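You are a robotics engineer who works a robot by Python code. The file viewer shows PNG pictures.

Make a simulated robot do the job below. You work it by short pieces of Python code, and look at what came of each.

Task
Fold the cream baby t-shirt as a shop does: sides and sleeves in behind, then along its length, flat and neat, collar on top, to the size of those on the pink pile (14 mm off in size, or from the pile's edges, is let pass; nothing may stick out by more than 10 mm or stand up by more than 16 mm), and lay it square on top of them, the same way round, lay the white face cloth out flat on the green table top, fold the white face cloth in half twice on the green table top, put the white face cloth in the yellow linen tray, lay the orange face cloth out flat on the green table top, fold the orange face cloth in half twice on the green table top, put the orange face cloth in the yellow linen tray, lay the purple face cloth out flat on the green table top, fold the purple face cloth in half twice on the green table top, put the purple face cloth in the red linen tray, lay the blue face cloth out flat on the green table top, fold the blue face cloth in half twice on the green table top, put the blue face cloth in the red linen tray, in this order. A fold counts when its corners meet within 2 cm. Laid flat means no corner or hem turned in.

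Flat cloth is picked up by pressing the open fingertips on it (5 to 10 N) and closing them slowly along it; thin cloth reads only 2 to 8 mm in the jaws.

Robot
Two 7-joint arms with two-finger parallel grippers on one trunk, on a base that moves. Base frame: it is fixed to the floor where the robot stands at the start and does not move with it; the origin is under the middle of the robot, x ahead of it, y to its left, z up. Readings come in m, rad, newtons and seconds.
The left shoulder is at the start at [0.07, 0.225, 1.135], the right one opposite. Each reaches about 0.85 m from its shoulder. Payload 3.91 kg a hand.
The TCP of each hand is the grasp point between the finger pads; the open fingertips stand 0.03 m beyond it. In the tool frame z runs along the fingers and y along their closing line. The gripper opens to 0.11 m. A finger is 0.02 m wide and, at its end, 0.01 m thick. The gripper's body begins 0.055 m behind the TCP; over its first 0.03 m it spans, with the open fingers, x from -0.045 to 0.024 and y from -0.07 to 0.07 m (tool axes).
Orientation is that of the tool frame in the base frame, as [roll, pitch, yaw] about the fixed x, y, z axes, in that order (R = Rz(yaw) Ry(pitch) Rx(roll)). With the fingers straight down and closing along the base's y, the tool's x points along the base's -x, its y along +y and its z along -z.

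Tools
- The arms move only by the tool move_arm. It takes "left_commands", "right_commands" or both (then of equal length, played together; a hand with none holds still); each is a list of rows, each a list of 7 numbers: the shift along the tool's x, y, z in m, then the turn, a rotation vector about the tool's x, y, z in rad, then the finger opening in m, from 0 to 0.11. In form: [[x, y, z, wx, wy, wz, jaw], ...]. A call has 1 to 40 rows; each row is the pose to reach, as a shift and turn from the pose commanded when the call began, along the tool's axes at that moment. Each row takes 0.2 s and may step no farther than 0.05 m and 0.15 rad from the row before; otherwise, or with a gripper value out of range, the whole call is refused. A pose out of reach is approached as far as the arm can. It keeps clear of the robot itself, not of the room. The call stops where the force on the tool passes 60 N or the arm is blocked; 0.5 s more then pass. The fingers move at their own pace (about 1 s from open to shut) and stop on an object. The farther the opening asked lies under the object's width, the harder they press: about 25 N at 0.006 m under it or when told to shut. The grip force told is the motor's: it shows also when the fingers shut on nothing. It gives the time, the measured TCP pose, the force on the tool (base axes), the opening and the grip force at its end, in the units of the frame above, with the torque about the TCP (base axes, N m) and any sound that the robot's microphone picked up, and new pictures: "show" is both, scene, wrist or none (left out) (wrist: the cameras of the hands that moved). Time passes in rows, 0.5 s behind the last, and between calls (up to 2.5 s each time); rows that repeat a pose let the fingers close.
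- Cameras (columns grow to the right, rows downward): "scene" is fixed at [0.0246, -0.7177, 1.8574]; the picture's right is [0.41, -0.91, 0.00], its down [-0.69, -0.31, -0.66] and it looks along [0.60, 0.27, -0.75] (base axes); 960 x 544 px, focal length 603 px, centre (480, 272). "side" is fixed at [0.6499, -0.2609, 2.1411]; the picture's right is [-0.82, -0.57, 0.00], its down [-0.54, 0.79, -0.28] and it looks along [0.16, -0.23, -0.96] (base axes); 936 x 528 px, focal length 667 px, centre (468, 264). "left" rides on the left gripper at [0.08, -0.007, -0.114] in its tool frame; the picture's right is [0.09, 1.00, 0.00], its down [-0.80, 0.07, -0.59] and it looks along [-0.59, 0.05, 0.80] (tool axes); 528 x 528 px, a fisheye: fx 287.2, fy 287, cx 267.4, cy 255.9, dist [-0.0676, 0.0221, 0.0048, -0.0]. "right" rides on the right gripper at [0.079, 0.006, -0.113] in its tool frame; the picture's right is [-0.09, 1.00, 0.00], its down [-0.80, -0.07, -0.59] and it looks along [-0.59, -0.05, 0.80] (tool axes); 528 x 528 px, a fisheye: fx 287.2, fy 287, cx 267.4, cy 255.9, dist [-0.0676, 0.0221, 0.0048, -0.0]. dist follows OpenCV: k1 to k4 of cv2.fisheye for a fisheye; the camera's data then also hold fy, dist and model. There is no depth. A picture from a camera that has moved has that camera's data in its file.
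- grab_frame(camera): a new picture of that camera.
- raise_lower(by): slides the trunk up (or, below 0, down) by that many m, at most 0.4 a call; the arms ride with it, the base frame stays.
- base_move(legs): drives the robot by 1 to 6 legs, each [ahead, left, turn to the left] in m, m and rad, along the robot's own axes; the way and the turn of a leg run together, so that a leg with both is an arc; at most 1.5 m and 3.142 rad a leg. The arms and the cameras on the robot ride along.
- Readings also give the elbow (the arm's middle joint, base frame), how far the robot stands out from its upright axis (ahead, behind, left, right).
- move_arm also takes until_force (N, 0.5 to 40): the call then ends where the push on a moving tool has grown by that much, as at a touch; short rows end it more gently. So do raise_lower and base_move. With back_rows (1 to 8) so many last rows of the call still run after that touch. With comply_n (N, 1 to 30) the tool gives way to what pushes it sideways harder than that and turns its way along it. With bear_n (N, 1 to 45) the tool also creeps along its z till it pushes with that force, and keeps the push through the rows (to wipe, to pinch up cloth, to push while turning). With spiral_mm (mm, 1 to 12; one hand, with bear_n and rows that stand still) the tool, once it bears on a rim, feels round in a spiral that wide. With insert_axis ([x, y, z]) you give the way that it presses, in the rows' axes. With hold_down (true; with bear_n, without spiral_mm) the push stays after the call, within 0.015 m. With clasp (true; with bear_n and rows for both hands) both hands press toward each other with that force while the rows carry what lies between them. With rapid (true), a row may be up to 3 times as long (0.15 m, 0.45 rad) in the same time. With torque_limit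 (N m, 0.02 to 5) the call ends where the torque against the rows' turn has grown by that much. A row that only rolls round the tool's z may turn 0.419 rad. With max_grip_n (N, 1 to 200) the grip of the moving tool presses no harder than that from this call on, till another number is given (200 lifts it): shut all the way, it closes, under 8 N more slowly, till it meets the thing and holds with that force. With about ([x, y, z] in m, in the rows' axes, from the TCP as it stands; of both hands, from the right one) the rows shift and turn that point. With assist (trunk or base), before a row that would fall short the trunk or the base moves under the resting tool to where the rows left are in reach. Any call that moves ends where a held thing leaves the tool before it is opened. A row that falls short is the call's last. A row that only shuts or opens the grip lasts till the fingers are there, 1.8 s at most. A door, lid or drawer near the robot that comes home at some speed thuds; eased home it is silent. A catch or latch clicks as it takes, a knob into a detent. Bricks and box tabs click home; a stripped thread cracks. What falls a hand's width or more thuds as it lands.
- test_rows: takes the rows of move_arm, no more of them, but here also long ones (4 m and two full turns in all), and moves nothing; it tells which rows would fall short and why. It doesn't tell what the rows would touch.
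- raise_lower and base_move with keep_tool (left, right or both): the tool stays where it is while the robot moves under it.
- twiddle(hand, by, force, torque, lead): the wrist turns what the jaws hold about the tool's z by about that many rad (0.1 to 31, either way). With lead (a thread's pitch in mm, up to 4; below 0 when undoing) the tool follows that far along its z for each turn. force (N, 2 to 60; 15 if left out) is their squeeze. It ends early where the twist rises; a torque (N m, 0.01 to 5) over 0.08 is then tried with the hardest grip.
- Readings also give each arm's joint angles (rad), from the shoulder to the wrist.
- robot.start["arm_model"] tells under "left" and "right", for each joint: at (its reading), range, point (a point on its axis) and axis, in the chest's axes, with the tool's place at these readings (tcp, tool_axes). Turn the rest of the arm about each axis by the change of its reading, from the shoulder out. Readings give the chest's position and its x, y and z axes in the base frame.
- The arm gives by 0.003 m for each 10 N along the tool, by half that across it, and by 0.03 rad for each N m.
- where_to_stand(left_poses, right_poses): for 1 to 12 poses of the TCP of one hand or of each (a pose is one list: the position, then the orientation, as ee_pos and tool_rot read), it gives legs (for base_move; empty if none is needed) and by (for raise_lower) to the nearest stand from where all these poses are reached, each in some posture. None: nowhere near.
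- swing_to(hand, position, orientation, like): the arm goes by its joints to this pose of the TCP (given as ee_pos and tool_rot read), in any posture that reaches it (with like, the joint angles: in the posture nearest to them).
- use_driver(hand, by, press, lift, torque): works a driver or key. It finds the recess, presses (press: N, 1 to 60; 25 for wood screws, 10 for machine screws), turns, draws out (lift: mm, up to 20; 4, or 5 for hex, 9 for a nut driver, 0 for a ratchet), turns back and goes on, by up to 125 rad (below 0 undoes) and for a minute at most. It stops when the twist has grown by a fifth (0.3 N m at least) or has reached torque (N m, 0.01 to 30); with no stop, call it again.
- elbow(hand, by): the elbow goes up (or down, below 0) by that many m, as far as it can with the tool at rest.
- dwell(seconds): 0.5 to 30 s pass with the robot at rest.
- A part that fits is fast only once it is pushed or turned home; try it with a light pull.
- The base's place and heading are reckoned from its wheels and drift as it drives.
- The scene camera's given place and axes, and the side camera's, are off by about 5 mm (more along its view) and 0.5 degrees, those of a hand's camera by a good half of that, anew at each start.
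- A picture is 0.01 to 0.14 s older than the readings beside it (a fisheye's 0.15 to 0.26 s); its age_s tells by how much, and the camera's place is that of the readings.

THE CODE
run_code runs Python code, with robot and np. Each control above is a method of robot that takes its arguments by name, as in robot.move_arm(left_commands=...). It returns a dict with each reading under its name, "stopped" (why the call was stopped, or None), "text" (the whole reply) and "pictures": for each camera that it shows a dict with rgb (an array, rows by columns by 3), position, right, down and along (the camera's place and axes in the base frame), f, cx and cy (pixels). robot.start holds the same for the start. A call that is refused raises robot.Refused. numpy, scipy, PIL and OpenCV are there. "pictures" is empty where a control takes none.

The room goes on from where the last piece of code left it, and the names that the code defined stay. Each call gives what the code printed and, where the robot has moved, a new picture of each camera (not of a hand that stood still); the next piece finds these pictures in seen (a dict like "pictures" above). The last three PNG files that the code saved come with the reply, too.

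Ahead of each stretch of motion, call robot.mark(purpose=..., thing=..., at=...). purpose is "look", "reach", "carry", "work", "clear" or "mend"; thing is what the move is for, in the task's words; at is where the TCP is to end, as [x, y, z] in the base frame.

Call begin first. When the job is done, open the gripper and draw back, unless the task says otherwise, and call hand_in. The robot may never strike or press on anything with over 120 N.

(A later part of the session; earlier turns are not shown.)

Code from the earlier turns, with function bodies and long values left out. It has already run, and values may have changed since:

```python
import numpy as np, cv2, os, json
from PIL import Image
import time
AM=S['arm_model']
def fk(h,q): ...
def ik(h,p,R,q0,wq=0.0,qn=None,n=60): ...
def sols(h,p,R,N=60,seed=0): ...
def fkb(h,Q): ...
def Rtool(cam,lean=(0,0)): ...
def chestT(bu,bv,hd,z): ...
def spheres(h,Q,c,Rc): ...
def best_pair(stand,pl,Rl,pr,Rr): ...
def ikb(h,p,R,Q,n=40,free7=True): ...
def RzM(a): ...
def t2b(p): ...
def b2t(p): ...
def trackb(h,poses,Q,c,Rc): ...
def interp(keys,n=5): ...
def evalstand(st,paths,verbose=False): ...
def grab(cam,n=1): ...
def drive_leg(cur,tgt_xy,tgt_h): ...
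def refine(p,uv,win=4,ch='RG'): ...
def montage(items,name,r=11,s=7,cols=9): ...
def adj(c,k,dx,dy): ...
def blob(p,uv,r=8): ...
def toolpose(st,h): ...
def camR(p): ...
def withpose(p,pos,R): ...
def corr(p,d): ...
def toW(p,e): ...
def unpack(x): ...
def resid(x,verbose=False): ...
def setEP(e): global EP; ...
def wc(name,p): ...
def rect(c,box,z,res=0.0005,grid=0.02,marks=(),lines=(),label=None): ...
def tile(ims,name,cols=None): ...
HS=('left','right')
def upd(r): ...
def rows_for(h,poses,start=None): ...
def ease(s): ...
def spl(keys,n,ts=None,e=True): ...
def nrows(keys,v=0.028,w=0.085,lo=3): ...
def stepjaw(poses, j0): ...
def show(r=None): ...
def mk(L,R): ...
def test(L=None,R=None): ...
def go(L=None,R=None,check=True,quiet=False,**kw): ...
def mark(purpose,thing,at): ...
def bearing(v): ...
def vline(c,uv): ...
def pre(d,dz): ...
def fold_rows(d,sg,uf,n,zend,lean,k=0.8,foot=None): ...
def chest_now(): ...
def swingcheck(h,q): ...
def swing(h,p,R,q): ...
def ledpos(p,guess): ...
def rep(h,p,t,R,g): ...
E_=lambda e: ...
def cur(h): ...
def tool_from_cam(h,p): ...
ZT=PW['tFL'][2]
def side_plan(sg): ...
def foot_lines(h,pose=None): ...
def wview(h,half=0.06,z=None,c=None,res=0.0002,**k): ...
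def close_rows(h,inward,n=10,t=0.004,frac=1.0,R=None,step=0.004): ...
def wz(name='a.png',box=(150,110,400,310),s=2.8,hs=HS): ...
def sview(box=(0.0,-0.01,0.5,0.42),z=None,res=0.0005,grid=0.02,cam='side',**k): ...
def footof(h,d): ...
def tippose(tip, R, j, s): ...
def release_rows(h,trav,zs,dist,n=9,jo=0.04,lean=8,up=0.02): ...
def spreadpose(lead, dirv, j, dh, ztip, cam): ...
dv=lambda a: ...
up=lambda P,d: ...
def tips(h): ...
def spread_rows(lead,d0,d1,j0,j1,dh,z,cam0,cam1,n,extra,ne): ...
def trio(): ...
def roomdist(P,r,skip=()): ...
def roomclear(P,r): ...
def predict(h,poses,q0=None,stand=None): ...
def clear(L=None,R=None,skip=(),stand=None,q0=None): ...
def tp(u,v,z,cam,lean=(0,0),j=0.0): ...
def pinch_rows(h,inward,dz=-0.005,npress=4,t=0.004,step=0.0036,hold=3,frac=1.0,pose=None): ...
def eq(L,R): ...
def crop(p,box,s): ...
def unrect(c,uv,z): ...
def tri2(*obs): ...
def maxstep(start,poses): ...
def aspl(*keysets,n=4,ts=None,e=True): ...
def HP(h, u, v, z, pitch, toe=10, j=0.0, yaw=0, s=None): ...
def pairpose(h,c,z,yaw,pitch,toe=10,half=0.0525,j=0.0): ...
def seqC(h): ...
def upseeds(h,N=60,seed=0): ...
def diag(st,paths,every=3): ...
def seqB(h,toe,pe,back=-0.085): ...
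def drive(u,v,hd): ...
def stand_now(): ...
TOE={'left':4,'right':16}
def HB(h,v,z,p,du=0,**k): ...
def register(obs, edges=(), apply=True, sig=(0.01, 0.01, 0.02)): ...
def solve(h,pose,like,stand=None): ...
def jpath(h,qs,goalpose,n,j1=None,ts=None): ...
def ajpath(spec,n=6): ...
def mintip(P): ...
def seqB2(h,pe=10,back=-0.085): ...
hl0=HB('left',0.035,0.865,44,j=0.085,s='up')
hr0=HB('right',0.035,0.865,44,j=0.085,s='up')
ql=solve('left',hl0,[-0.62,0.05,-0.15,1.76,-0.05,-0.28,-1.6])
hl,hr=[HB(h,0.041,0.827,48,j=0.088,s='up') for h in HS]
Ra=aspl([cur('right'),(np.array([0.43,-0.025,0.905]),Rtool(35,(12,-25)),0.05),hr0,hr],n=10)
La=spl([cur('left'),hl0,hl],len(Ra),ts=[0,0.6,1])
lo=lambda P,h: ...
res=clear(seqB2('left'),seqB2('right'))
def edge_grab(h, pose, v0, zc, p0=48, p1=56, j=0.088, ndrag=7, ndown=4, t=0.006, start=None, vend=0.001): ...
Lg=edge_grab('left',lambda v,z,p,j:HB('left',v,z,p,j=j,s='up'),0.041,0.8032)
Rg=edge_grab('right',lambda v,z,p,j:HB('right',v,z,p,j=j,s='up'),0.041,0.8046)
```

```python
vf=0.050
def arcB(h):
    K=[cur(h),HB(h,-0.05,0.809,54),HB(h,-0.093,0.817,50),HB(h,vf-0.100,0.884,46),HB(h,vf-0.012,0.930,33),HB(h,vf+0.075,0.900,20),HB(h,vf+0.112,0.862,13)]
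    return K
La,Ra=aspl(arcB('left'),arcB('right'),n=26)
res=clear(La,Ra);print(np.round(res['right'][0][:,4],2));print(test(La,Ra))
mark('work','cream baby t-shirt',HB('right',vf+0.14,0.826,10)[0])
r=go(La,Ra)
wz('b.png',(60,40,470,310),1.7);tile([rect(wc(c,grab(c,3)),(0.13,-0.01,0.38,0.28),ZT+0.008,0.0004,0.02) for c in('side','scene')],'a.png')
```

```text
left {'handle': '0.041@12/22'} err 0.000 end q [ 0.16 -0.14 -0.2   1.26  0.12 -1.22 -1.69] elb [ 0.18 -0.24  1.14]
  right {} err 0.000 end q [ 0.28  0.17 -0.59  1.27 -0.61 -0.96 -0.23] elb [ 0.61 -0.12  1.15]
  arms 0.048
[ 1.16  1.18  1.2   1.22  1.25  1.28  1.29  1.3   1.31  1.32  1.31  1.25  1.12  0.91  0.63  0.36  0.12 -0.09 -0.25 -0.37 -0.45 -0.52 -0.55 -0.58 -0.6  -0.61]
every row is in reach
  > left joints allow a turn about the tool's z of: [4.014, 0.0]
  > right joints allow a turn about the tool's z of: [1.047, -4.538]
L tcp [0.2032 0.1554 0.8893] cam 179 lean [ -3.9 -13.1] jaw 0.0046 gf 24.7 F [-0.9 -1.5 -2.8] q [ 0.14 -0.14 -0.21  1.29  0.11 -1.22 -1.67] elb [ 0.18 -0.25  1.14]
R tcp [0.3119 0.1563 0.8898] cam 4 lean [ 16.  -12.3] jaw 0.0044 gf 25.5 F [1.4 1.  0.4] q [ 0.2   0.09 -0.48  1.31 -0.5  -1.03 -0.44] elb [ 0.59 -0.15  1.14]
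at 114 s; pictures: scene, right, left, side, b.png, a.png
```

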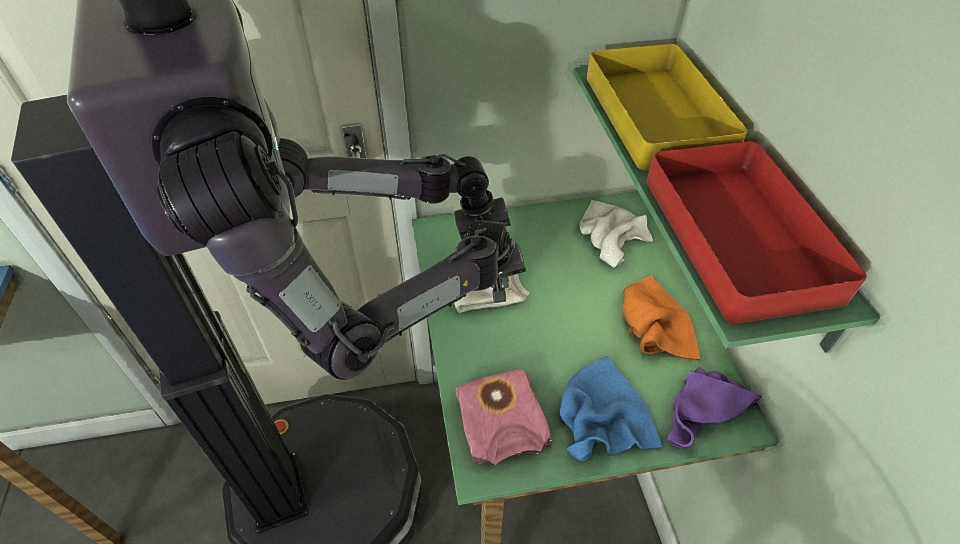

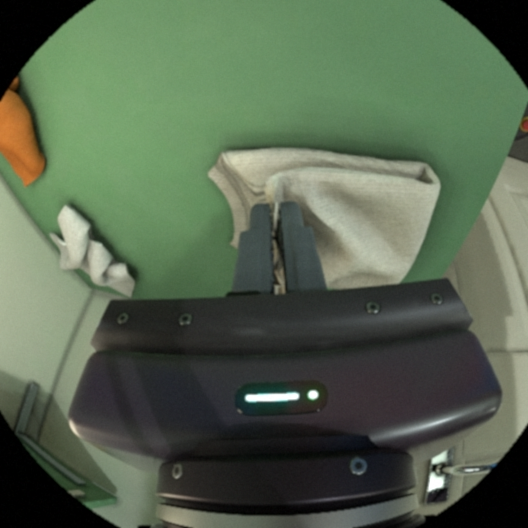

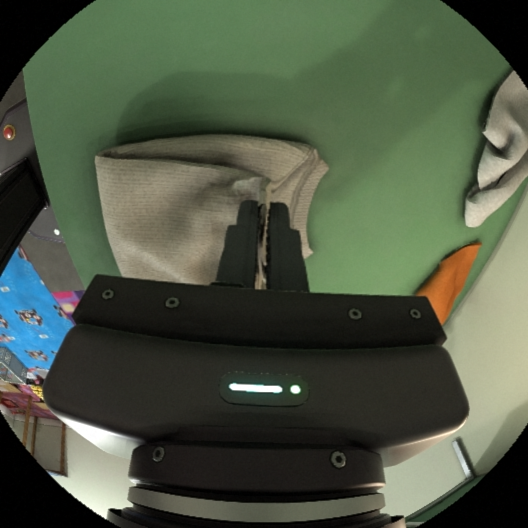

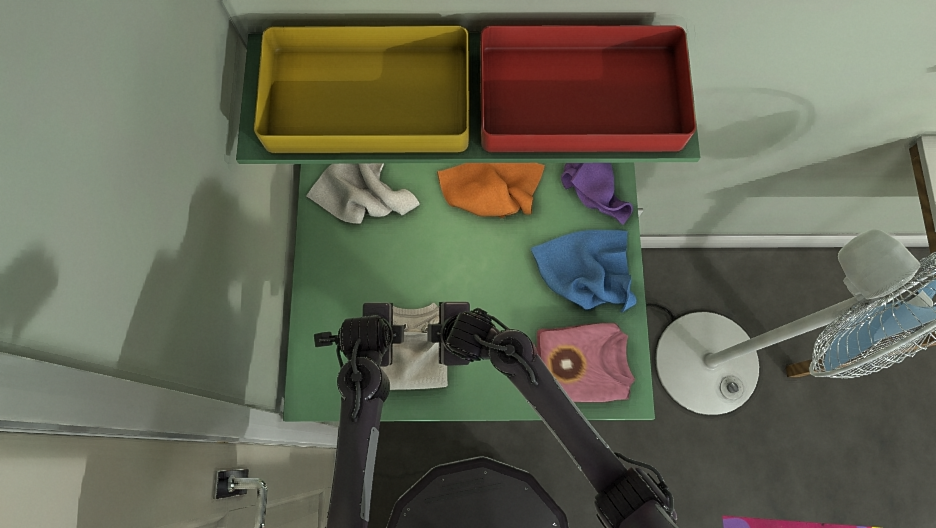

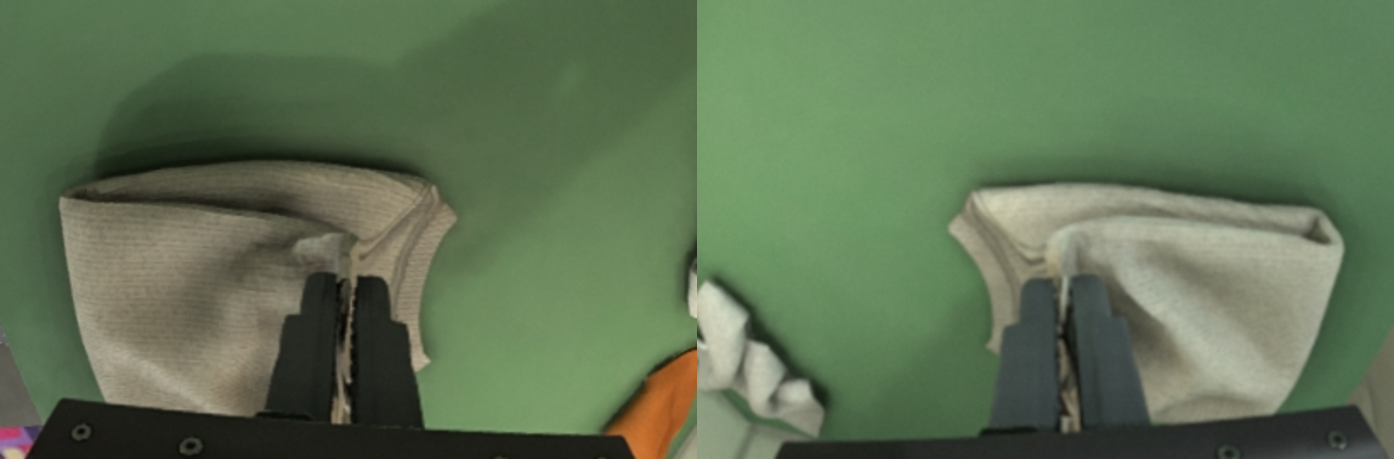

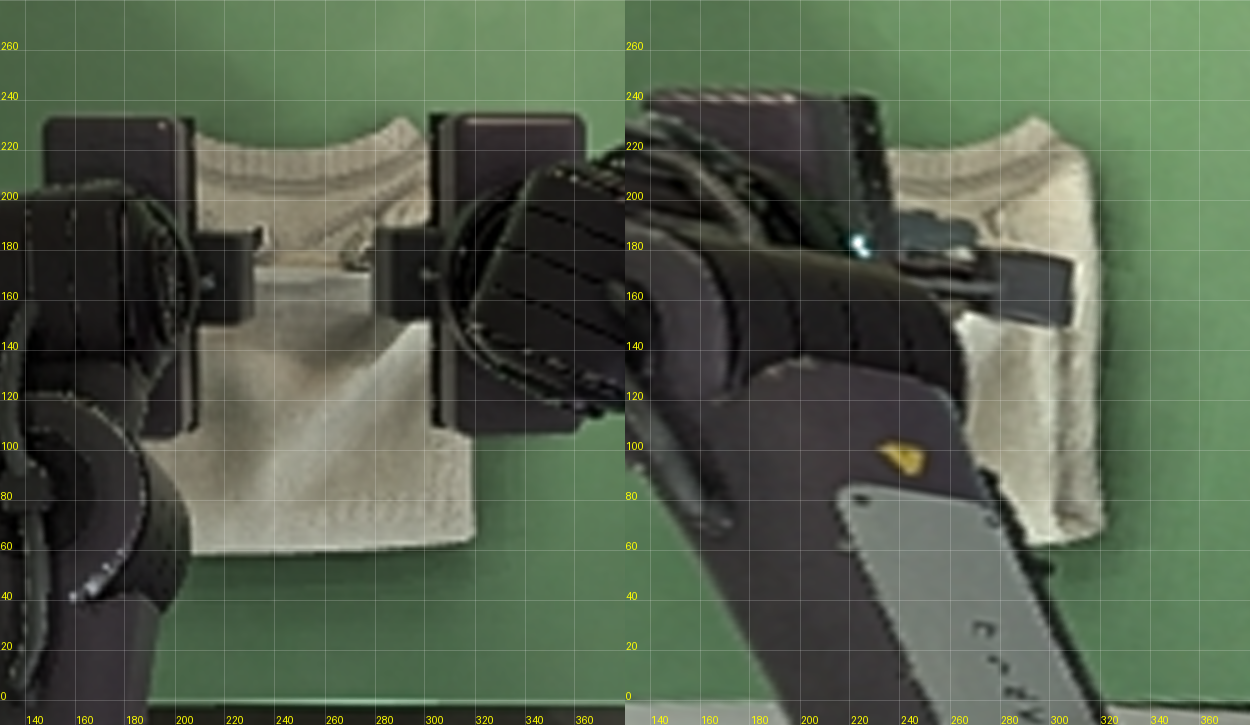

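```python
La,Ra=aspl([cur('left'),HB('left',0.168,0.84,10,du=-0.001),HB('left',0.175,0.826,6,du=-0.002)],[cur('right'),HB('right',0.167,0.84,10,du=-0.002),HB('right',0.173,0.826,6,du=-0.003)],n=6)
res=clear(La,Ra)
r=go(La,Ra)
wz('b.png',(60,40,470,310),1.7);tile([rect(wc(c,grab(c,3)),(0.13,0.02,0.36,0.26),ZT+0.01,0.0005,0.02) for c in('side','left','right')],'a.png')
```

```text
left {} err 0.000 end q [ 0.33 -0.17 -0.16  0.95  0.09 -1.2  -1.66] elb [ 0.18 -0.19  1.16]
  right {} err 0.000 end q [ 0.33  0.   -0.39  1.   -0.57 -0.98 -0.48] elb [ 0.56 -0.11  1.15]
  arms 0.047
  > left joints allow a turn about the tool's z of: [4.014, 0.0]
  > right joints allow a turn about the tool's z of: [0.873, -4.363]
L tcp [0.2001 0.1719 0.8562] cam 179 lean [-3.8 -5.8] jaw 0.0046 gf 24.9 F [-2.6  0.2 -2.3] q [ 0.32 -0.13 -0.2   0.98  0.   -1.22 -1.56] elb [ 0.17 -0.2   1.15]
R tcp [0.3095 0.1702 0.8542] cam 2 lean [15.9 -6.1] jaw 0.0044 gf 24.4 F [0.1 0.5 0.4] q [ 0.31  0.01 -0.4   1.03 -0.56 -0.99 -0.47] elb [ 0.57 -0.12  1.15]
at 116 s; pictures: scene, right, left, side, b.png, a.png
```

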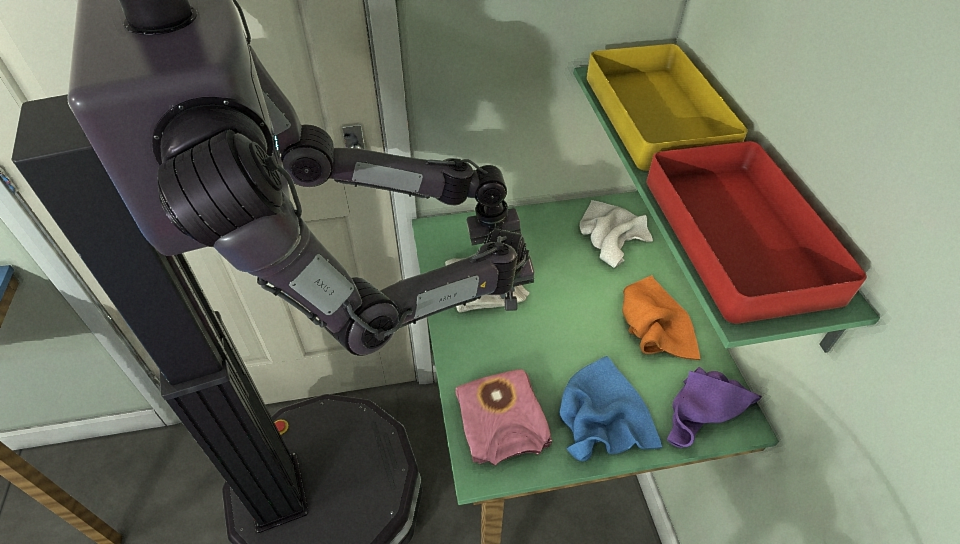

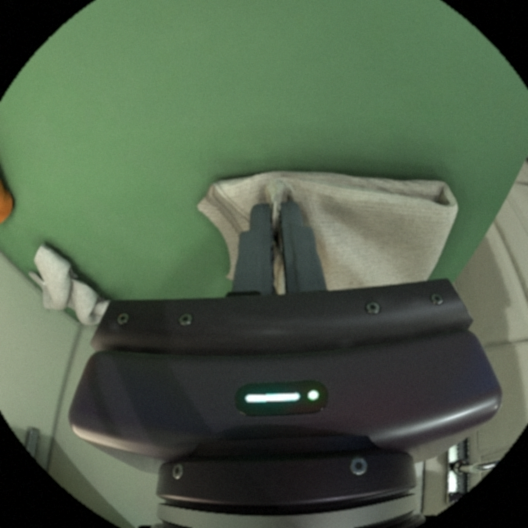

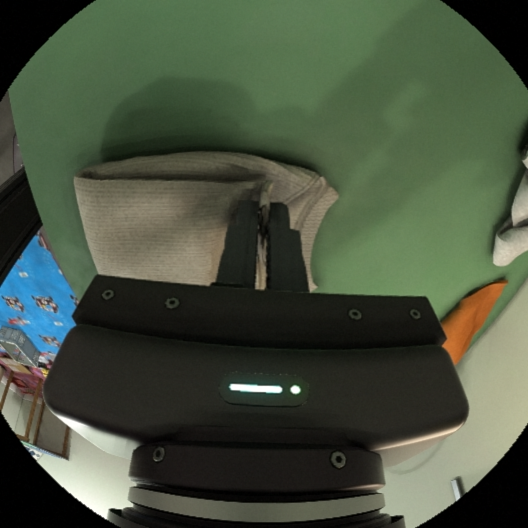

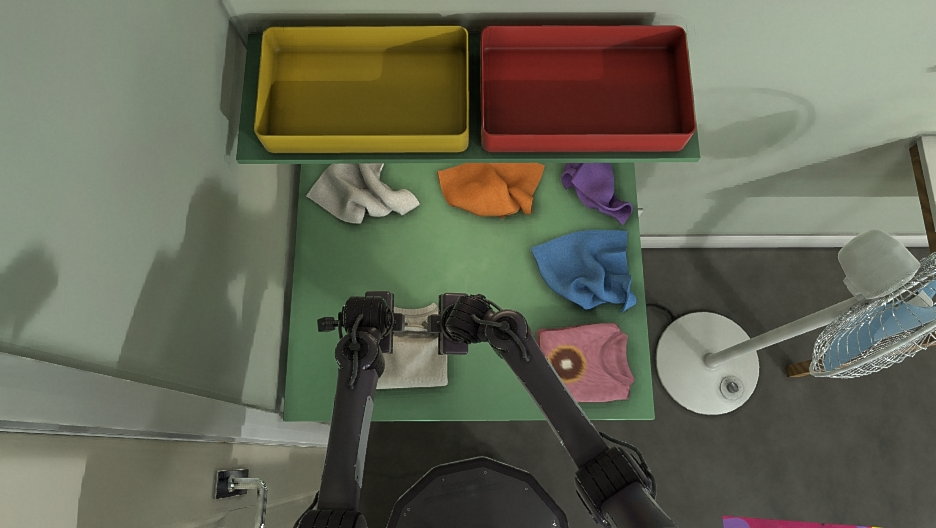

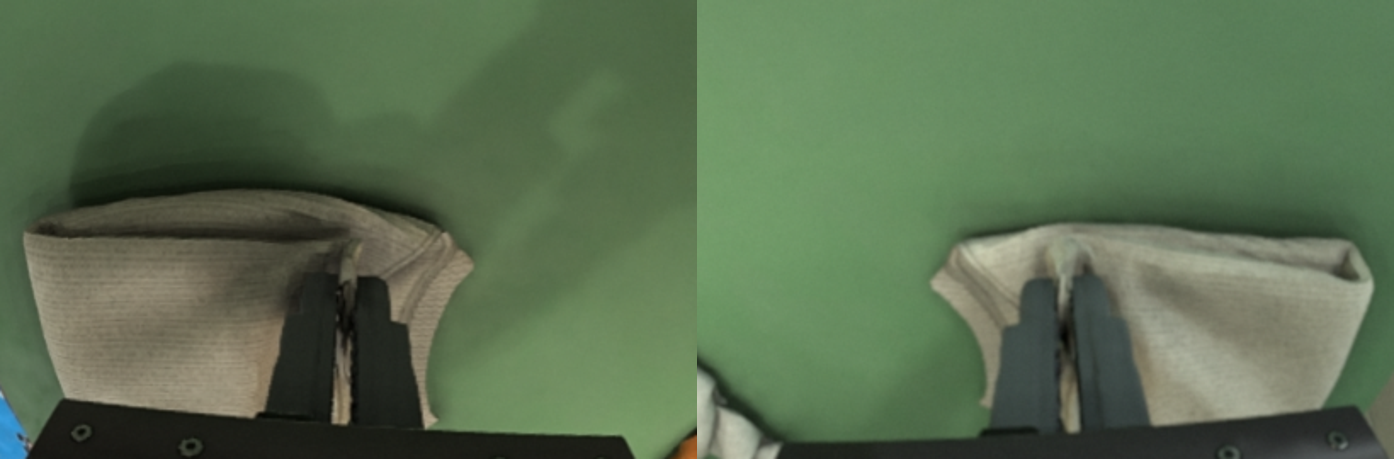

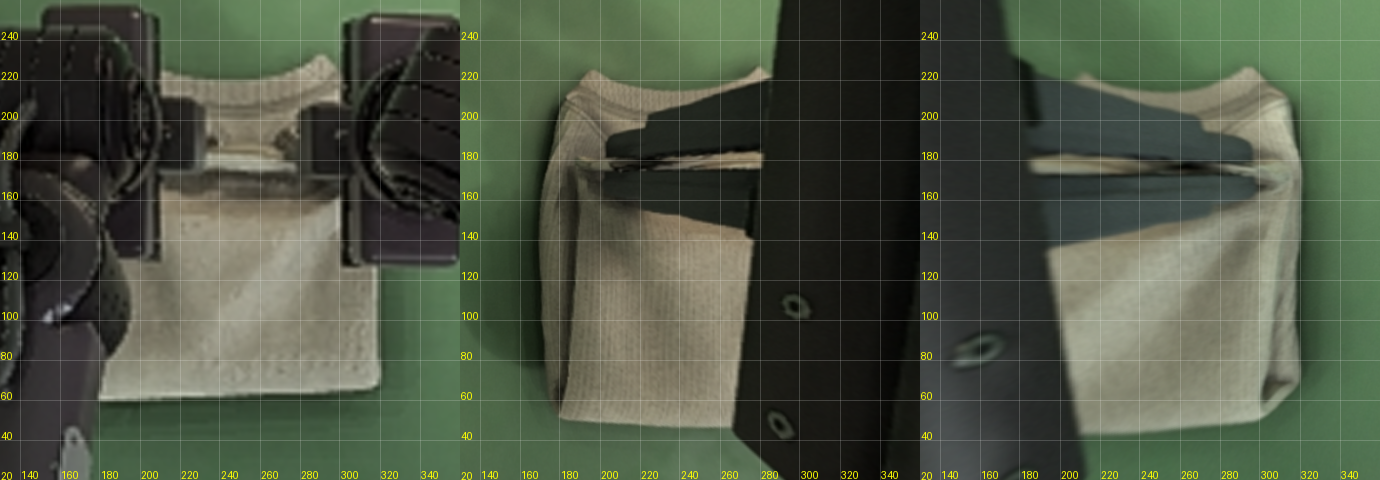

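```python
def relB(h):
    du=-0.002 if h=='left' else -0.003
    o=spl([cur(h),HB(h,0.174,0.827,4,du,j=0.018,s='low'),HB(h,0.190,0.826,4,du,j=0.03,s='low'),HB(h,0.208,0.828,4,du,j=0.03,s='low')],7,ts=[0,0.35,0.7,1],e=False)
    return o
Lr,Rr=relB('left'),relB('right')
UU2={'left':0.199,'right':0.300}
def H2(h,v,z,p,j=0.0,s=None):return HP(h,UU2[h],v,z,p,TOE[h],j=j,s=s)
a,b=aspl(*[[x[-1],H2(h,0.215,0.865,10,0.04,'up'),H2(h,0.14,0.895,22,0.07,'up'),H2(h,0.085,0.885,30,0.10,'up')] for h,x in(('left',Lr),('right',Rr))],n=9)
Lr+=a;Rr+=b;res=clear(Lr,Rr);print(mintip(a),mintip(b))
mark('clear','cream baby t-shirt',Rr[-1][0])
r=go(Lr,Rr)
wz('b.png',(60,40,470,310),1.7);tile([rect(wc(c,grab(c,3)),(0.14,0.02,0.36,0.26),ZT+0.015,0.00045,0.02) for c in('side','left','right')],'a.png')
```

```text
left {} err 0.000 end q [-0.41  0.04 -0.25  1.76  0.01 -0.83 -1.57] elb [ 0.16 -0.42  1.15]
  right {} err 0.000 end q [ 0.11  0.42 -1.21  1.65  0.35 -0.9  -0.49] elb [ 0.69 -0.17  1.15]
  arms 0.047
0.8367108951674043 0.8367206375268584
  > left joints allow a turn about the tool's z of: [3.665, -0.349]
  > right joints allow a turn about the tool's z of: [2.094, -4.712]
L tcp [0.1966 0.0266 0.8866] cam 178 lean [ -4. -30.] jaw 0.1003 gf 0.0 F [-1.3 -0.2 -4. ] q [-0.41  0.04 -0.25  1.77  0.   -0.83 -1.56] elb [ 0.16 -0.42  1.15]
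R tcp [0.3081 0.0272 0.8861] cam 8 lean [ 16.1 -28.4] jaw 0.1001 gf 0.1 F [ 0.9  4.3 -1.1] q [ 0.13  0.42 -1.22  1.66  0.35 -0.92 -0.48] elb [ 0.69 -0.16  1.15]
at 120 s; pictures: scene, right, left, side, b.png, a.png
```

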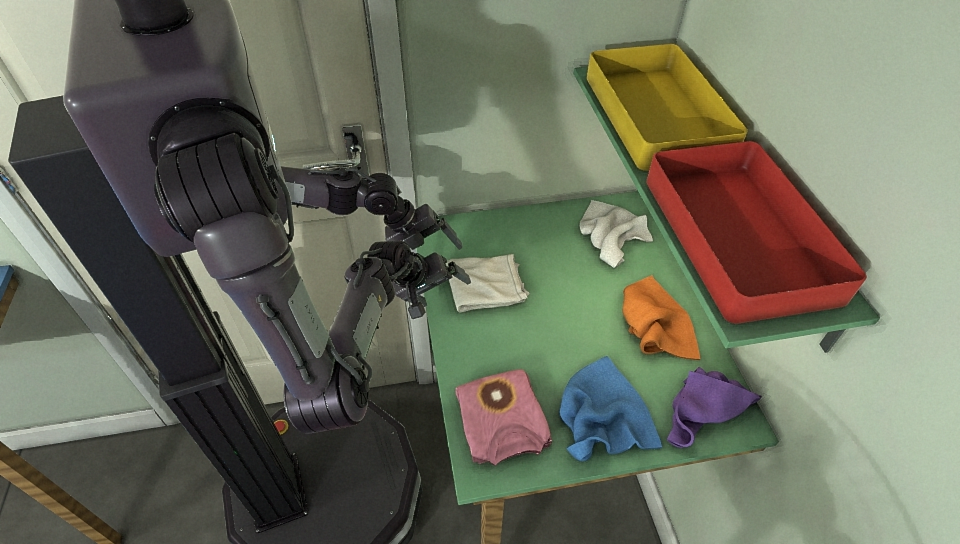

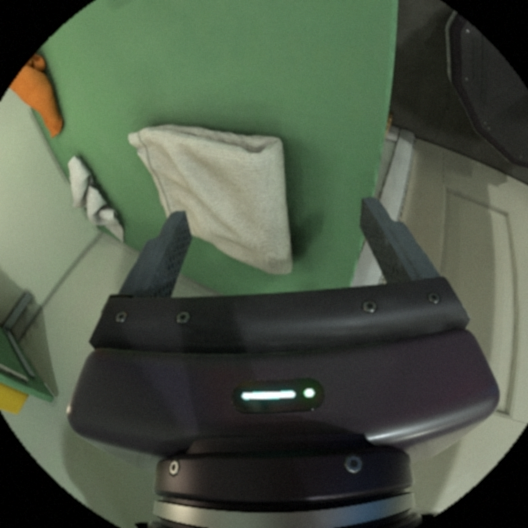

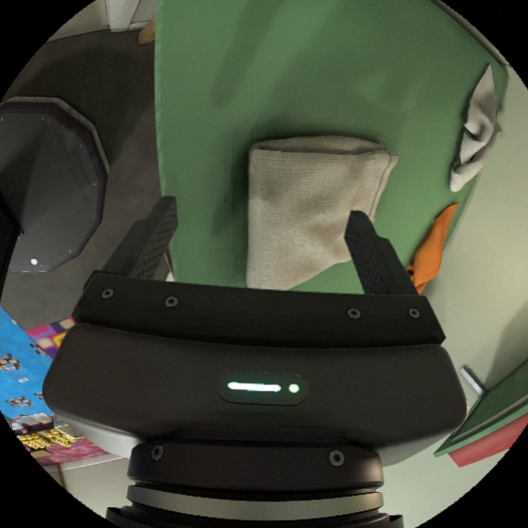

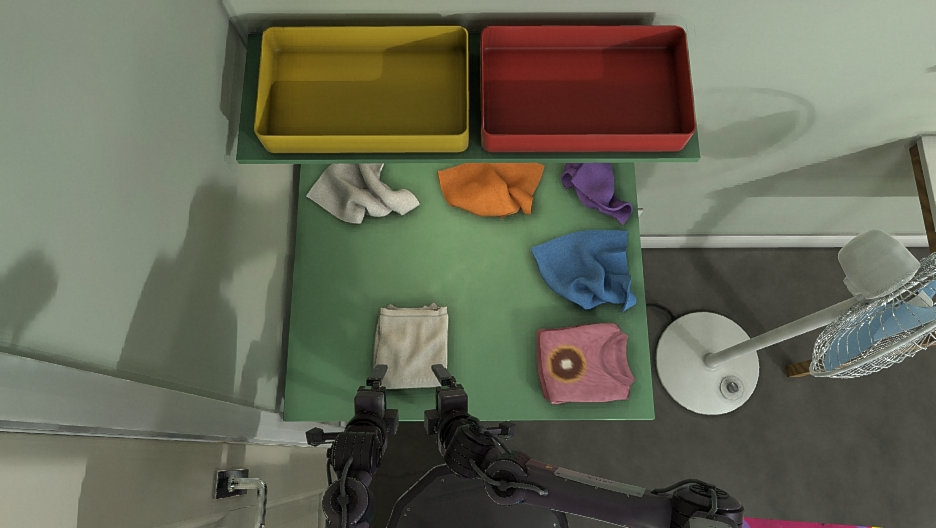

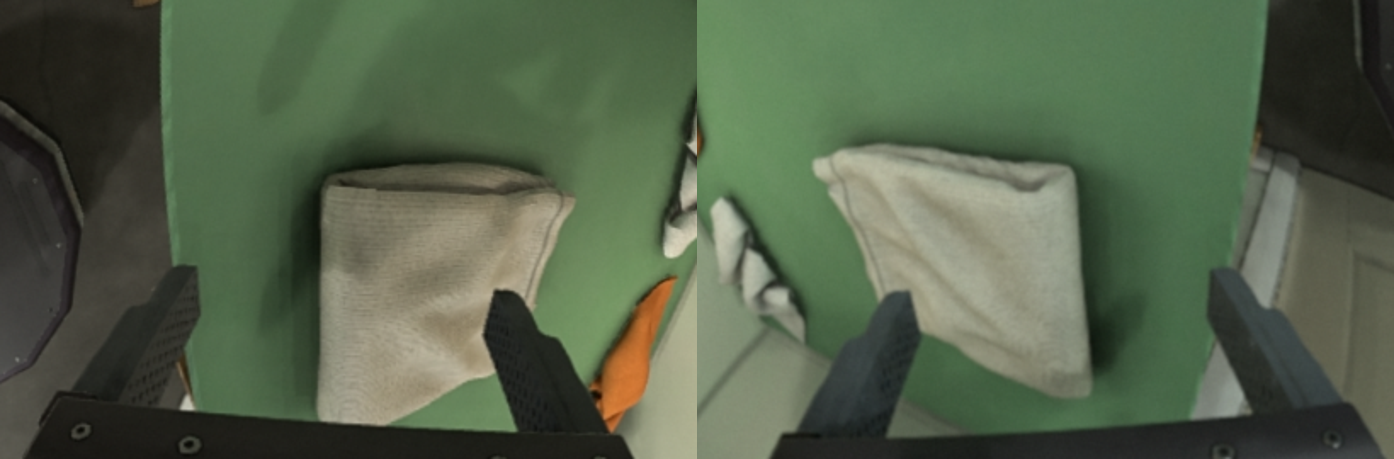

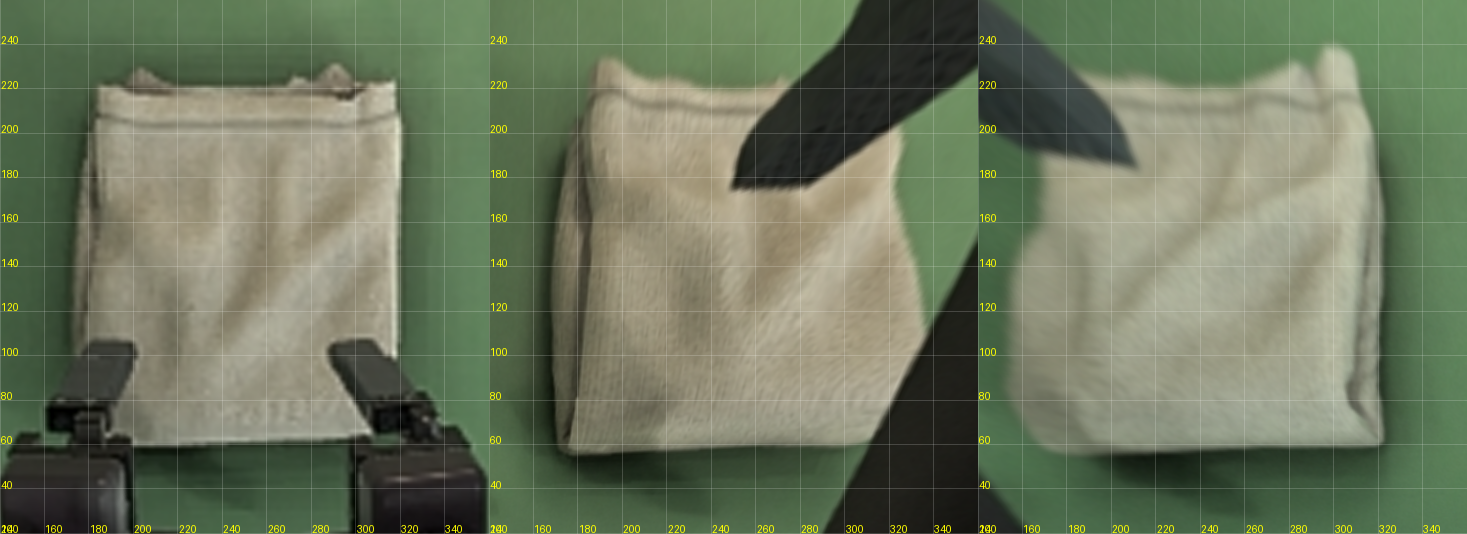

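```python
def liftseq(h,toe):
    u=UU2[h];H=lambda v,z,p,**k:HP(h,u,v,z,p,toe,**k)
    K=[cur(h),H(0.083,0.808,31,j=0.106,s='up'),H(0.001,0.808,54,j=0.106,s='up'),H(-0.005,0.808,54),H(0.035,0.895,44),H(0.10,1.0,32)]
    return [(p,R,0.) for p,R in interp([(p,R) for p,R,j in K],3)]
HALF=0.0505
def layseq(h,toe,start,pe):
    P=lambda c,z,p:pairpose(h,c,z,95,p,toe,HALF)
    K=[start,P((0.672,0.117),0.995,12),P((0.60,0.111),0.925,pe+4),P((0.532,0.105),0.85,pe),P((0.49,0.10),0.86,pe)]
    return [(p,R,0.) for p,R in interp([(k[0],k[1]) for k in K[:2]],8)[:-1]+interp([(k[0],k[1]) for k in K[1:]],3)]
def evalC(stC,toes,pe,qs,verbose=False):
    c_,Rc_=chestT(*stC);o={}
    for h in HS:
        p,R,_,_=fk(h,qs[h]);start=(Rc_@p+c_,Rc_@R)
        Q,P,r,e=predict(h,layseq(h,toes[h],start,pe),qs[h],stC);m=AM[h]
        o[h]=(min(np.minimum(Q-m['lo'],m['hi']-Q).min()*.25,roomclear(P,r).min())-10*max(0,e-.002),Q,P,r,start[0])
    a,b=o['left'],o['right'];D=(np.linalg.norm(a[2][:,:,None]-b[2][:,None],axis=-1)-a[3][:,None]-b[3][None]).min()
    if verbose:
        print('start',a[4],b[4])
        for k in range(0,len(a[1]),2):print(np.round(a[1][k],2),np.round(a[2][k,5],2),np.round(b[1][k],2),np.round(b[2][k,5],2))
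    return np.round([a[0],b[0],D],3)
t0=time.time();R_=[];QS={}
for tl,tr in((4,16),(10,8),(15,3)):
    toes={'left':tl,'right':tr};print(toes);res=clear(liftseq('left',tl),liftseq('right',tr));qs=QS[tl]={h:res[h][0][-1] for h in HS}
    print('  margins',[np.minimum(res[h][0]-AM[h]['lo'],AM[h]['hi']-res[h][0]).min().round(2) for h in HS])
    for u in(0.58,0.68,0.78,0.86):
      for v in(-0.25,-0.31):
        for hd in(25,40,55,68):
            r=evalC((u,v,hd,1.429),toes,0,qs);R_.append((min(r[0],r[1],r[2]+0.02),(u,v,hd),(tl,tr),r))
R_.sort(key=lambda x:-x[0])
for x in R_[:14]:print(x)
x=R_[0];evalC((*x[1],1.429),dict(zip(HS,x[2])),0,QS[x[2][0]],True);print(time.time()-t0)
```

```text
{'left': 4, 'right': 16}
  left {'handle': '0.046@12/22'} err 0.000 end q [-0.26  0.01 -0.29  2.02  0.08 -1.21 -1.6 ] elb [ 0.16 -0.37  1.13]
  right {} err 0.000 end q [ 0.1   0.4  -0.92  1.96  0.2  -1.21 -0.63] elb [ 0.68 -0.17  1.15]
  arms 0.049
  margins [np.float64(0.41), np.float64(0.41)]
{'left': 10, 'right': 8}
  left {'handle': '0.040@12/22'} err 0.000 end q [-0.25 -0.09 -0.06  2.   -0.49 -1.2  -1.31] elb [ 0.19 -0.36  1.13]
  right {} err 0.000 end q [ 0.27  0.34 -1.16  1.88  0.71 -1.37 -0.92] elb [ 0.66 -0.13  1.15]
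  arms 0.045
  margins [np.float64(0.31), np.float64(0.28)]
{'left': 15, 'right': 3}
  left {'handle': '0.031@11/13'} err 0.000 end q [-0.18 -0.13  0.09  1.95 -0.92 -1.17 -1.04] elb [ 0.19 -0.34  1.13]
  right {} err 0.000 end q [ 0.43  0.29 -1.35  1.79  1.05 -1.49 -1.08] elb [ 0.63 -0.09  1.17]
  arms 0.045
  margins [np.float64(0.27), np.float64(0.2)]
(np.float64(-0.011), (0.78, -0.31, 40), (15, 3), array([ 0.055, -0.011, -0.026]))
(np.float64(-0.026), (0.68, -0.25, 25), (15, 3), array([ 0.02 ,  0.014, -0.046]))
(np.float64(-0.026), (0.78, -0.25, 55), (15, 3), array([ 0.056, -0.026, -0.035]))
(np.float64(-0.029), (0.78, -0.31, 55), (15, 3), array([ 0.013, -0.027, -0.049]))
(np.float64(-0.030000000000000002), (0.68, -0.31, 25), (15, 3), array([ 0.048,  0.022, -0.05 ]))
(np.float64(-0.031), (0.86, -0.31, 55), (15, 3), array([ 0.025, -0.031, -0.011]))
(np.float64(-0.041), (0.78, -0.25, 40), (15, 3), array([ 0.058, -0.041, -0.014]))
(np.float64(-0.043), (0.68, -0.25, 40), (15, 3), array([ 0.032,  0.   , -0.063]))
(np.float64(-0.044), (0.68, -0.25, 40), (10, 8), array([ 0.023,  0.   , -0.064]))
(np.float64(-0.046), (0.58, -0.31, 25), (15, 3), array([-0.03 ,  0.003, -0.066]))
(np.float64(-0.052), (0.86, -0.25, 68), (15, 3), array([ 0.022, -0.052, -0.016]))
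(np.float64(-0.055999999999999994), (0.68, -0.31, 40), (15, 3), array([ 0.003,  0.   , -0.076]))
(np.float64(-0.056), (0.86, -0.25, 55), (15, 3), array([ 0.048, -0.056,  0.004]))
(np.float64(-0.057), (0.78, -0.31, 55), (10, 8), array([ 0.   , -0.057, -0.063]))
start [ 0.4081 -0.0328  1.025 ] [0.5053 0.0194 1.0258]
[-0.18 -0.13  0.09  1.95 -0.92 -1.17 -1.04] [ 0.61 -0.41  1.13] [ 0.43  0.29 -1.35  1.79  1.05 -1.49 -1.08] [0.88 0.02 1.17]
[-0.19  0.15 -0.46  2.01 -0.13 -1.21 -0.9 ] [ 0.56 -0.46  1.13] [-0.02  0.25 -0.76  1.97  0.62 -1.37 -1.51] [ 0.95 -0.07  1.14]
[ 0.12  0.27 -1.02  1.92  0.42 -1.37 -0.59] [ 0.49 -0.41  1.14] [-0.22 -0.03 -0.26  2.03  0.19 -1.44 -1.93] [ 0.93 -0.16  1.13]
[ 0.37  0.1  -1.34  1.73  0.69 -1.56 -0.27] [ 0.48 -0.33  1.15] [-0.15 -0.25  0.09  1.99 -0.06 -1.63 -2.34] [ 0.87 -0.18  1.14]
[ 0.44 -0.15 -1.44  1.47  0.81 -1.69 -0.  ] [ 0.53 -0.27  1.16] [ 0.01 -0.28  0.32  1.9  -0.2  -1.82 -2.67] [ 0.84 -0.15  1.14]
[ 0.22 -0.09 -1.16  1.48  0.73 -1.47 -0.19] [ 0.55 -0.32  1.14] [ 0.06 -0.16  0.13  1.67 -0.25 -1.7  -2.41] [ 0.85 -0.11  1.13]
[ 0.05 -0.13 -0.83  1.44  0.54 -1.28 -0.32] [ 0.58 -0.35  1.13] [ 0.18 -0.08 -0.05  1.38 -0.2  -1.58 -2.27] [ 0.84 -0.08  1.14]
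[ 0.01 -0.18 -0.56  1.31  0.32 -1.14 -0.38] [ 0.6  -0.35  1.14] [ 0.35 -0.09 -0.18  1.02 -0.13 -1.42 -2.2 ] [ 0.81 -0.04  1.16]
[ 0.02 -0.17 -0.49  1.35  0.28 -1.17 -0.41] [ 0.59 -0.35  1.14] [ 0.43 -0.12 -0.21  0.92 -0.11 -1.4  -2.18] [ 0.79 -0.03  1.17]
8.566907405853271
at 120 s; pictures: none, as the robot has not moved
```

```python
def selfmotion(h,q0,n=40,step=0.12):
    m=AM[h];p,R,_,_=fk(h,q0);out=[]
    for sg in(-1,1):
        q=np.array(q0,float);prev=None;L=[]
        for i in range(n):
            pp,RR,pts,axs=fk(h,q);J=np.vstack([np.cross(axs,pp-pts).T,axs.T]);N=np.linalg.svd(J)[2][-1]
            N=N*(sg*np.sign(N[2]) if prev is None else np.sign(N@prev));prev=N
            q2,e=ik(h,p,R,q+N*step)
            if e>1e-3 or np.minimum(q2-m['lo'],m['hi']-q2).min()<0.02:break
            q=q2;L.append(q)
        out=out+[np.array(q0)]+L if sg>0 else L[::-1]
    return np.array(out)
toes={'left':10,'right':8}
for tl in(4,10):
    fam=selfmotion('right',QS[tl]['right']);print(len(fam))
    for q in fam[::4]:print(np.round(q,2),np.round(fk('right',q)[2][3],2))
t0=time.time();R_=[]
for tl,tr in((4,16),(10,8)):
  toes={'left':tl,'right':tr};fam=selfmotion('right',QS[tl]['right'])
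  for i in range(0,len(fam),6):
    for u,v,hd in[(0.385,-0.337,11.4),(0.45,-0.26,10),(0.45,-0.26,28),(0.55,-0.26,15),(0.55,-0.26,35),(0.63,-0.26,30),(0.63,-0.26,50)]:
        r=evalC((u,v,hd,1.429),toes,0,{'left':QS[tl]['left'],'right':fam[i]});R_.append((min(r[0],r[1],r[2]+0.02),(u,v,hd),(tl,tr),np.round(fam[i],2),r))
R_.sort(key=lambda x:-x[0])
for x in R_[:14]:print(x)
print(time.time()-t0)
```

```text
50
[ 1.85 -0.07 -2.53  1.95 -0.55 -0.66  1.97] [ 0.36 -0.19  0.07]
[ 1.66  0.18 -2.33  1.94 -0.68 -0.75  1.71] [ 0.36 -0.26  0.02]
[ 1.44  0.37 -2.09  1.93 -0.75 -0.86  1.45] [ 0.35 -0.32 -0.04]
[ 1.19  0.5  -1.83  1.93 -0.78 -0.97  1.18] [ 0.32 -0.35 -0.1 ]
[ 0.93  0.57 -1.56  1.93 -0.74 -1.06  0.9 ] [ 0.28 -0.37 -0.15]
[ 0.68  0.59 -1.33  1.94 -0.63 -1.13  0.59] [ 0.23 -0.37 -0.2 ]
[ 0.47  0.57 -1.15  1.95 -0.44 -1.18  0.26] [ 0.19 -0.37 -0.23]
[ 0.3   0.52 -1.03  1.96 -0.2  -1.21 -0.1 ] [ 0.16 -0.36 -0.25]
[ 0.16  0.45 -0.95  1.97  0.06 -1.21 -0.45] [ 0.12 -0.34 -0.27]
[ 0.04  0.34 -0.88  1.96  0.33 -1.2  -0.82] [ 0.09 -0.31 -0.29]
[-0.07  0.2  -0.8   1.95  0.56 -1.16 -1.18] [ 0.06 -0.27 -0.3 ]
[-0.19  0.01 -0.69  1.93  0.72 -1.08 -1.55] [ 0.03 -0.21 -0.3 ]
[-0.31 -0.24 -0.56  1.93  0.78 -0.97 -1.89] [-0.   -0.14 -0.28]
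57
[ 1.72 -0.03 -2.34  1.86 -0.9  -0.61  2.01] [ 0.36 -0.2   0.03]
[ 1.51  0.16 -2.11  1.84 -1.05 -0.77  1.8 ] [ 0.36 -0.25 -0.03]
[ 1.27  0.3  -1.85  1.82 -1.16 -0.93  1.59] [ 0.34 -0.29 -0.09]
[ 1.01  0.38 -1.57  1.81 -1.21 -1.1   1.36] [ 0.31 -0.32 -0.15]
[ 0.77  0.41 -1.32  1.82 -1.16 -1.24  1.08] [ 0.27 -0.32 -0.2 ]
[ 0.59  0.43 -1.16  1.85 -0.95 -1.33  0.74] [ 0.23 -0.33 -0.23]
[ 0.47  0.44 -1.1   1.89 -0.65 -1.37  0.39] [ 0.2  -0.34 -0.24]
[ 0.4   0.45 -1.1   1.91 -0.32 -1.39  0.06] [ 0.18 -0.34 -0.25]
[ 0.35  0.44 -1.13  1.92  0.03 -1.39 -0.26] [ 0.17 -0.33 -0.26]
[ 0.31  0.41 -1.15  1.91  0.38 -1.39 -0.59] [ 0.16 -0.33 -0.27]
[ 0.27  0.34 -1.16  1.88  0.71 -1.37 -0.92] [ 0.15 -0.31 -0.27]
[ 0.2   0.24 -1.12  1.84  1.01 -1.32 -1.27] [ 0.14 -0.28 -0.29]
[ 0.08  0.09 -0.99  1.81  1.19 -1.21 -1.62] [ 0.1  -0.23 -0.3 ]
[-0.09 -0.12 -0.8   1.81  1.2  -1.03 -1.92] [ 0.06 -0.17 -0.3 ]
[-0.25 -0.37 -0.61  1.83  1.11 -0.84 -2.16] [ 0.01 -0.1  -0.27]
(np.float64(-0.009), (0.55, -0.26, 15), (4, 16), array([ 1.85, -0.07, -2.53,  1.95, -0.55, -0.66,  1.97]), array([-0.009,  0.004,  0.016]))
(np.float64(-0.009), (0.55, -0.26, 15), (4, 16), array([ 1.56,  0.28, -2.21,  1.93, -0.72, -0.81,  1.58]), array([-0.009,  0.013,  0.016]))
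(np.float64(-0.01), (0.63, -0.26, 30), (4, 16), array([ 1.85, -0.07, -2.53,  1.95, -0.55, -0.66,  1.97]), array([-0.005, -0.01 ,  0.025]))
(np.float64(-0.011), (0.55, -0.26, 15), (4, 16), array([ 1.19,  0.5 , -1.83,  1.93, -0.78, -0.97,  1.18]), array([-0.009, -0.011,  0.016]))
(np.float64(-0.013), (0.63, -0.26, 30), (4, 16), array([ 1.56,  0.28, -2.21,  1.93, -0.72, -0.81,  1.58]), array([-0.005, -0.013,  0.025]))
(np.float64(-0.024), (0.55, -0.26, 15), (4, 16), array([ 0.22,  0.49, -0.99,  1.97, -0.07, -1.21, -0.27]), array([-0.009, -0.024,  0.016]))
(np.float64(-0.027), (0.55, -0.26, 15), (4, 16), array([ 0.47,  0.57, -1.15,  1.95, -0.44, -1.18,  0.26]), array([-0.009, -0.027,  0.016]))
(np.float64(-0.031), (0.63, -0.26, 30), (4, 16), array([ 1.19,  0.5 , -1.83,  1.93, -0.78, -0.97,  1.18]), array([-0.005, -0.031,  0.025]))
(np.float64(-0.031), (0.63, -0.26, 30), (10, 8), array([ 1.72, -0.03, -2.34,  1.86, -0.9 , -0.61,  2.01]), array([ 0.011, -0.031,  0.022]))
(np.float64(-0.034), (0.55, -0.26, 15), (4, 16), array([ 0.81,  0.59, -1.44,  1.93, -0.69, -1.1 ,  0.75]), array([-0.009, -0.034,  0.016]))
(np.float64(-0.037), (0.63, -0.26, 30), (10, 8), array([ 1.39,  0.24, -1.98,  1.83, -1.11, -0.85,  1.69]), array([ 0.011, -0.037,  0.022]))
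(np.float64(-0.041), (0.55, -0.26, 15), (10, 8), array([ 1.72, -0.03, -2.34,  1.86, -0.9 , -0.61,  2.01]), array([-0.041,  0.001,  0.012]))
(np.float64(-0.041), (0.55, -0.26, 15), (10, 8), array([ 1.39,  0.24, -1.98,  1.83, -1.11, -0.85,  1.69]), array([-0.041, -0.007,  0.012]))
(np.float64(-0.041), (0.55, -0.26, 15), (10, 8), array([ 1.01,  0.38, -1.57,  1.81, -1.21, -1.1 ,  1.36]), array([-0.041, -0.037,  0.012]))
10.647464513778687
at 120 s; pictures: none, as the robot has not moved
```

```python
def layseq2(h,toe,start,p0,pe):
    P=lambda c,z,p:pairpose(h,c,z,95,p,toe,HALF)
    K=[start,P((0.672,0.117),0.995,p0),P((0.60,0.111),0.925,(p0+pe)/2),P((0.532,0.105),0.85,pe),P((0.50,0.10),0.86,pe)]
    return [(p,R,0.) for p,R in interp([(k[0],k[1]) for k in K[:2]],7)[:-1]+interp([(k[0],k[1]) for k in K[1:]],2)]
FAM={tl:{h:selfmotion(h,QS[tl][h]) for h in HS} for tl in QS}
def evalD(x,tl0,verbose=False):
    u,v,hd,z,tl,tr,p0,pe,fl,fr=x;stC=(u,v,hd,z);c_,Rc_=chestT(*stC);o={}
    for h,toe,f in(('left',tl,fl),('right',tr,fr)):
        F=FAM[tl0][h];q=F[int(round(f*(len(F)-1)))];p,R,_,_=fk(h,q);start=(Rc_@p+c_,Rc_@R)
        Q,P,r,e=predict(h,layseq2(h,toe,start,p0,pe),q,stC);m=AM[h]
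        o[h]=(min(np.minimum(Q-m['lo'],m['hi']-Q).min()*.2,roomclear(P,r).min())-10*max(0,e-.002),Q,P,r,start[0])
    a,b=o['left'],o['right'];D=(np.linalg.norm(a[2][:,:,None]-b[2][:,None],axis=-1)-a[3][:,None]-b[3][None]).min()
    leg=np.hypot(u-0.70,v-0.06)-0.33
    if verbose:
        print('start',a[4],b[4],'scores',a[0],b[0],D,leg)
        for k in range(0,len(a[1]),2):print(np.round(a[1][k],2),np.round(a[2][k,5],2),np.round(b[1][k],2),np.round(b[2][k,5],2))
    return min(a[0],b[0],D+0.01,leg+0.04)
lo_=np.array([0.38,-0.38,-10,1.40,2,-2,-5,-10,0.05,0.05]);hi_=np.array([0.85,-0.17,65,1.443,24,18,25,6,0.95,0.95])
rng=np.random.default_rng(1);t0=time.time()
X=rng.uniform(lo_,hi_,(300,10));Fv=np.array([evalD(x,10) for x in X])
while time.time()-t0<75:
    i=np.argsort(-Fv)[:25];E_1=X[i];x=E_1[rng.integers(25)]+0.7*(E_1[rng.integers(25)]-E_1[rng.integers(25)])+rng.normal(0,0.02,10)*(hi_-lo_)
    x=np.clip(x,lo_,hi_);X=np.vstack([X,x]);Fv=np.r_[Fv,evalD(x,10)]
for i in np.argsort(-Fv)[:8]:print(np.round(Fv[i],3),np.round(X[i],2))
xb=X[Fv.argmax()];evalD(xb,10,True);print(len(X),QS[10],[(np.round(FAM[10][h][[0,-1]],2),len(FAM[10][h])) for h in HS])
```

```text
0.04 [ 0.7  -0.3  36.18  1.42 17.17  8.47 -4.8   1.56  0.65  0.11]
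0.04 [ 0.7  -0.28 33.66  1.42 20.93  5.34 -5.    2.56  0.73  0.12]
0.04 [ 0.67 -0.29 33.4   1.41 15.24 10.82 -5.   -0.5   0.77  0.1 ]
0.039 [ 0.66 -0.28 31.47  1.4  13.56 15.52 -4.49 -3.18  0.88  0.12]
0.039 [ 0.75 -0.28 43.5   1.42 12.78  5.06 -4.84 -0.31  0.69  0.11]
0.039 [ 0.64 -0.29 29.27  1.4  14.42 14.56 -5.    0.66  0.72  0.11]
0.039 [ 0.73 -0.28 39.66  1.42 11.97  8.12 -5.   -1.36  0.86  0.11]
0.039 [ 0.64 -0.29 29.82  1.4  18.8   9.09 -4.32  3.23  0.63  0.12]
start [0.3514 0.0064 1.0132] [0.4517 0.0525 1.0134] scores 0.0590604515247084 0.04035338872656852 0.03107343575081751 0.02574230189161736
[-0.09  0.32 -0.25  1.98 -0.81 -1.05 -0.59] [ 0.41 -0.43  1.13] [ 1.39  0.24 -1.98  1.83 -1.11 -0.85  1.69] [0.71 0.15 1.36]
[-0.07  0.26 -0.57  2.01 -0.41 -1.3  -0.38] [ 0.43 -0.42  1.12] [ 1.56  0.53 -2.12  1.98 -0.85 -0.55  1.13] [0.8  0.19 1.4 ]
[ 0.07  0.18 -0.91  1.94 -0.07 -1.46 -0.05] [ 0.43 -0.37  1.12] [ 1.68  0.71 -2.22  1.98 -0.83 -0.22  0.64] [0.85 0.19 1.43]
[ 0.15  0.   -1.13  1.78  0.16 -1.55  0.28] [ 0.46 -0.32  1.12] [ 1.78  0.77 -2.32  1.89 -0.94  0.07  0.2 ] [0.87 0.19 1.45]
[ 0.13 -0.04 -1.13  1.66  0.23 -1.48  0.38] [ 0.48 -0.32  1.12] [ 1.7   0.64 -2.34  1.7  -0.92  0.17 -0.  ] [0.83 0.19 1.44]
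[ 0.07  0.05 -1.    1.56  0.16 -1.29  0.3 ] [ 0.46 -0.35  1.12] [ 1.48  0.41 -2.32  1.39 -0.78  0.2   0.01] [0.76 0.18 1.38]
[ 0.05  0.09 -0.88  1.51  0.1  -1.2   0.25] [ 0.45 -0.36  1.12] [ 1.37  0.24 -2.31  1.16 -0.74  0.26  0.01] [0.72 0.15 1.35]
1283 {'left': array([-0.2514, -0.0934, -0.0573,  2.002 , -0.4862, -1.2038, -1.3133]), 'right': array([ 0.2689,  0.3441, -1.164 ,  1.8794,  0.7138, -1.3682, -0.9234])} [(array([[ 1.76,  0.58, -2.52,  2.01, -0.25, -0.54,  0.86],
       [-0.3 , -0.37, -0.05,  2.02,  0.06, -1.24, -2.04]]), 47), (array([[ 1.72, -0.03, -2.34,  1.86, -0.9 , -0.61,  2.01],
       [-0.25, -0.37, -0.61,  1.83,  1.11, -0.84, -2.16]]), 57)]
at 120 s; pictures: none, as the robot has not moved
```

```python
import inspect, time
show()
a=sview(box=(0.0,-0.03,0.74,0.62),res=0.0008,grid=0.05)
b=sview(box=(0.0,-0.03,0.74,0.62),res=0.0008,grid=0.05,cam='scene')
tile([a,b],'a.png')
tile([Image.fromarray(grab('scene')['rgb']),Image.fromarray(grab('side')['rgb'])],'b.png')
wz('c.png',box=(0,0,528,528),s=1.5)
```

```text
L tcp [0.1966 0.0266 0.8866] cam 178 lean [ -4. -30.] jaw 0.1003 gf 0.0 F [-1.3 -0.2 -4. ] q [-0.41  0.04 -0.25  1.77  0.   -0.83 -1.56] elb [ 0.16 -0.42  1.15]
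R tcp [0.3081 0.0272 0.8861] cam 8 lean [ 16.1 -28.4] jaw 0.1001 gf 0.1 F [ 0.9  4.3 -1.1] q [ 0.13  0.42 -1.22  1.66  0.35 -0.92 -0.48] elb [ 0.69 -0.16  1.15]
at 120 s; pictures: a.png, b.png, c.png
```

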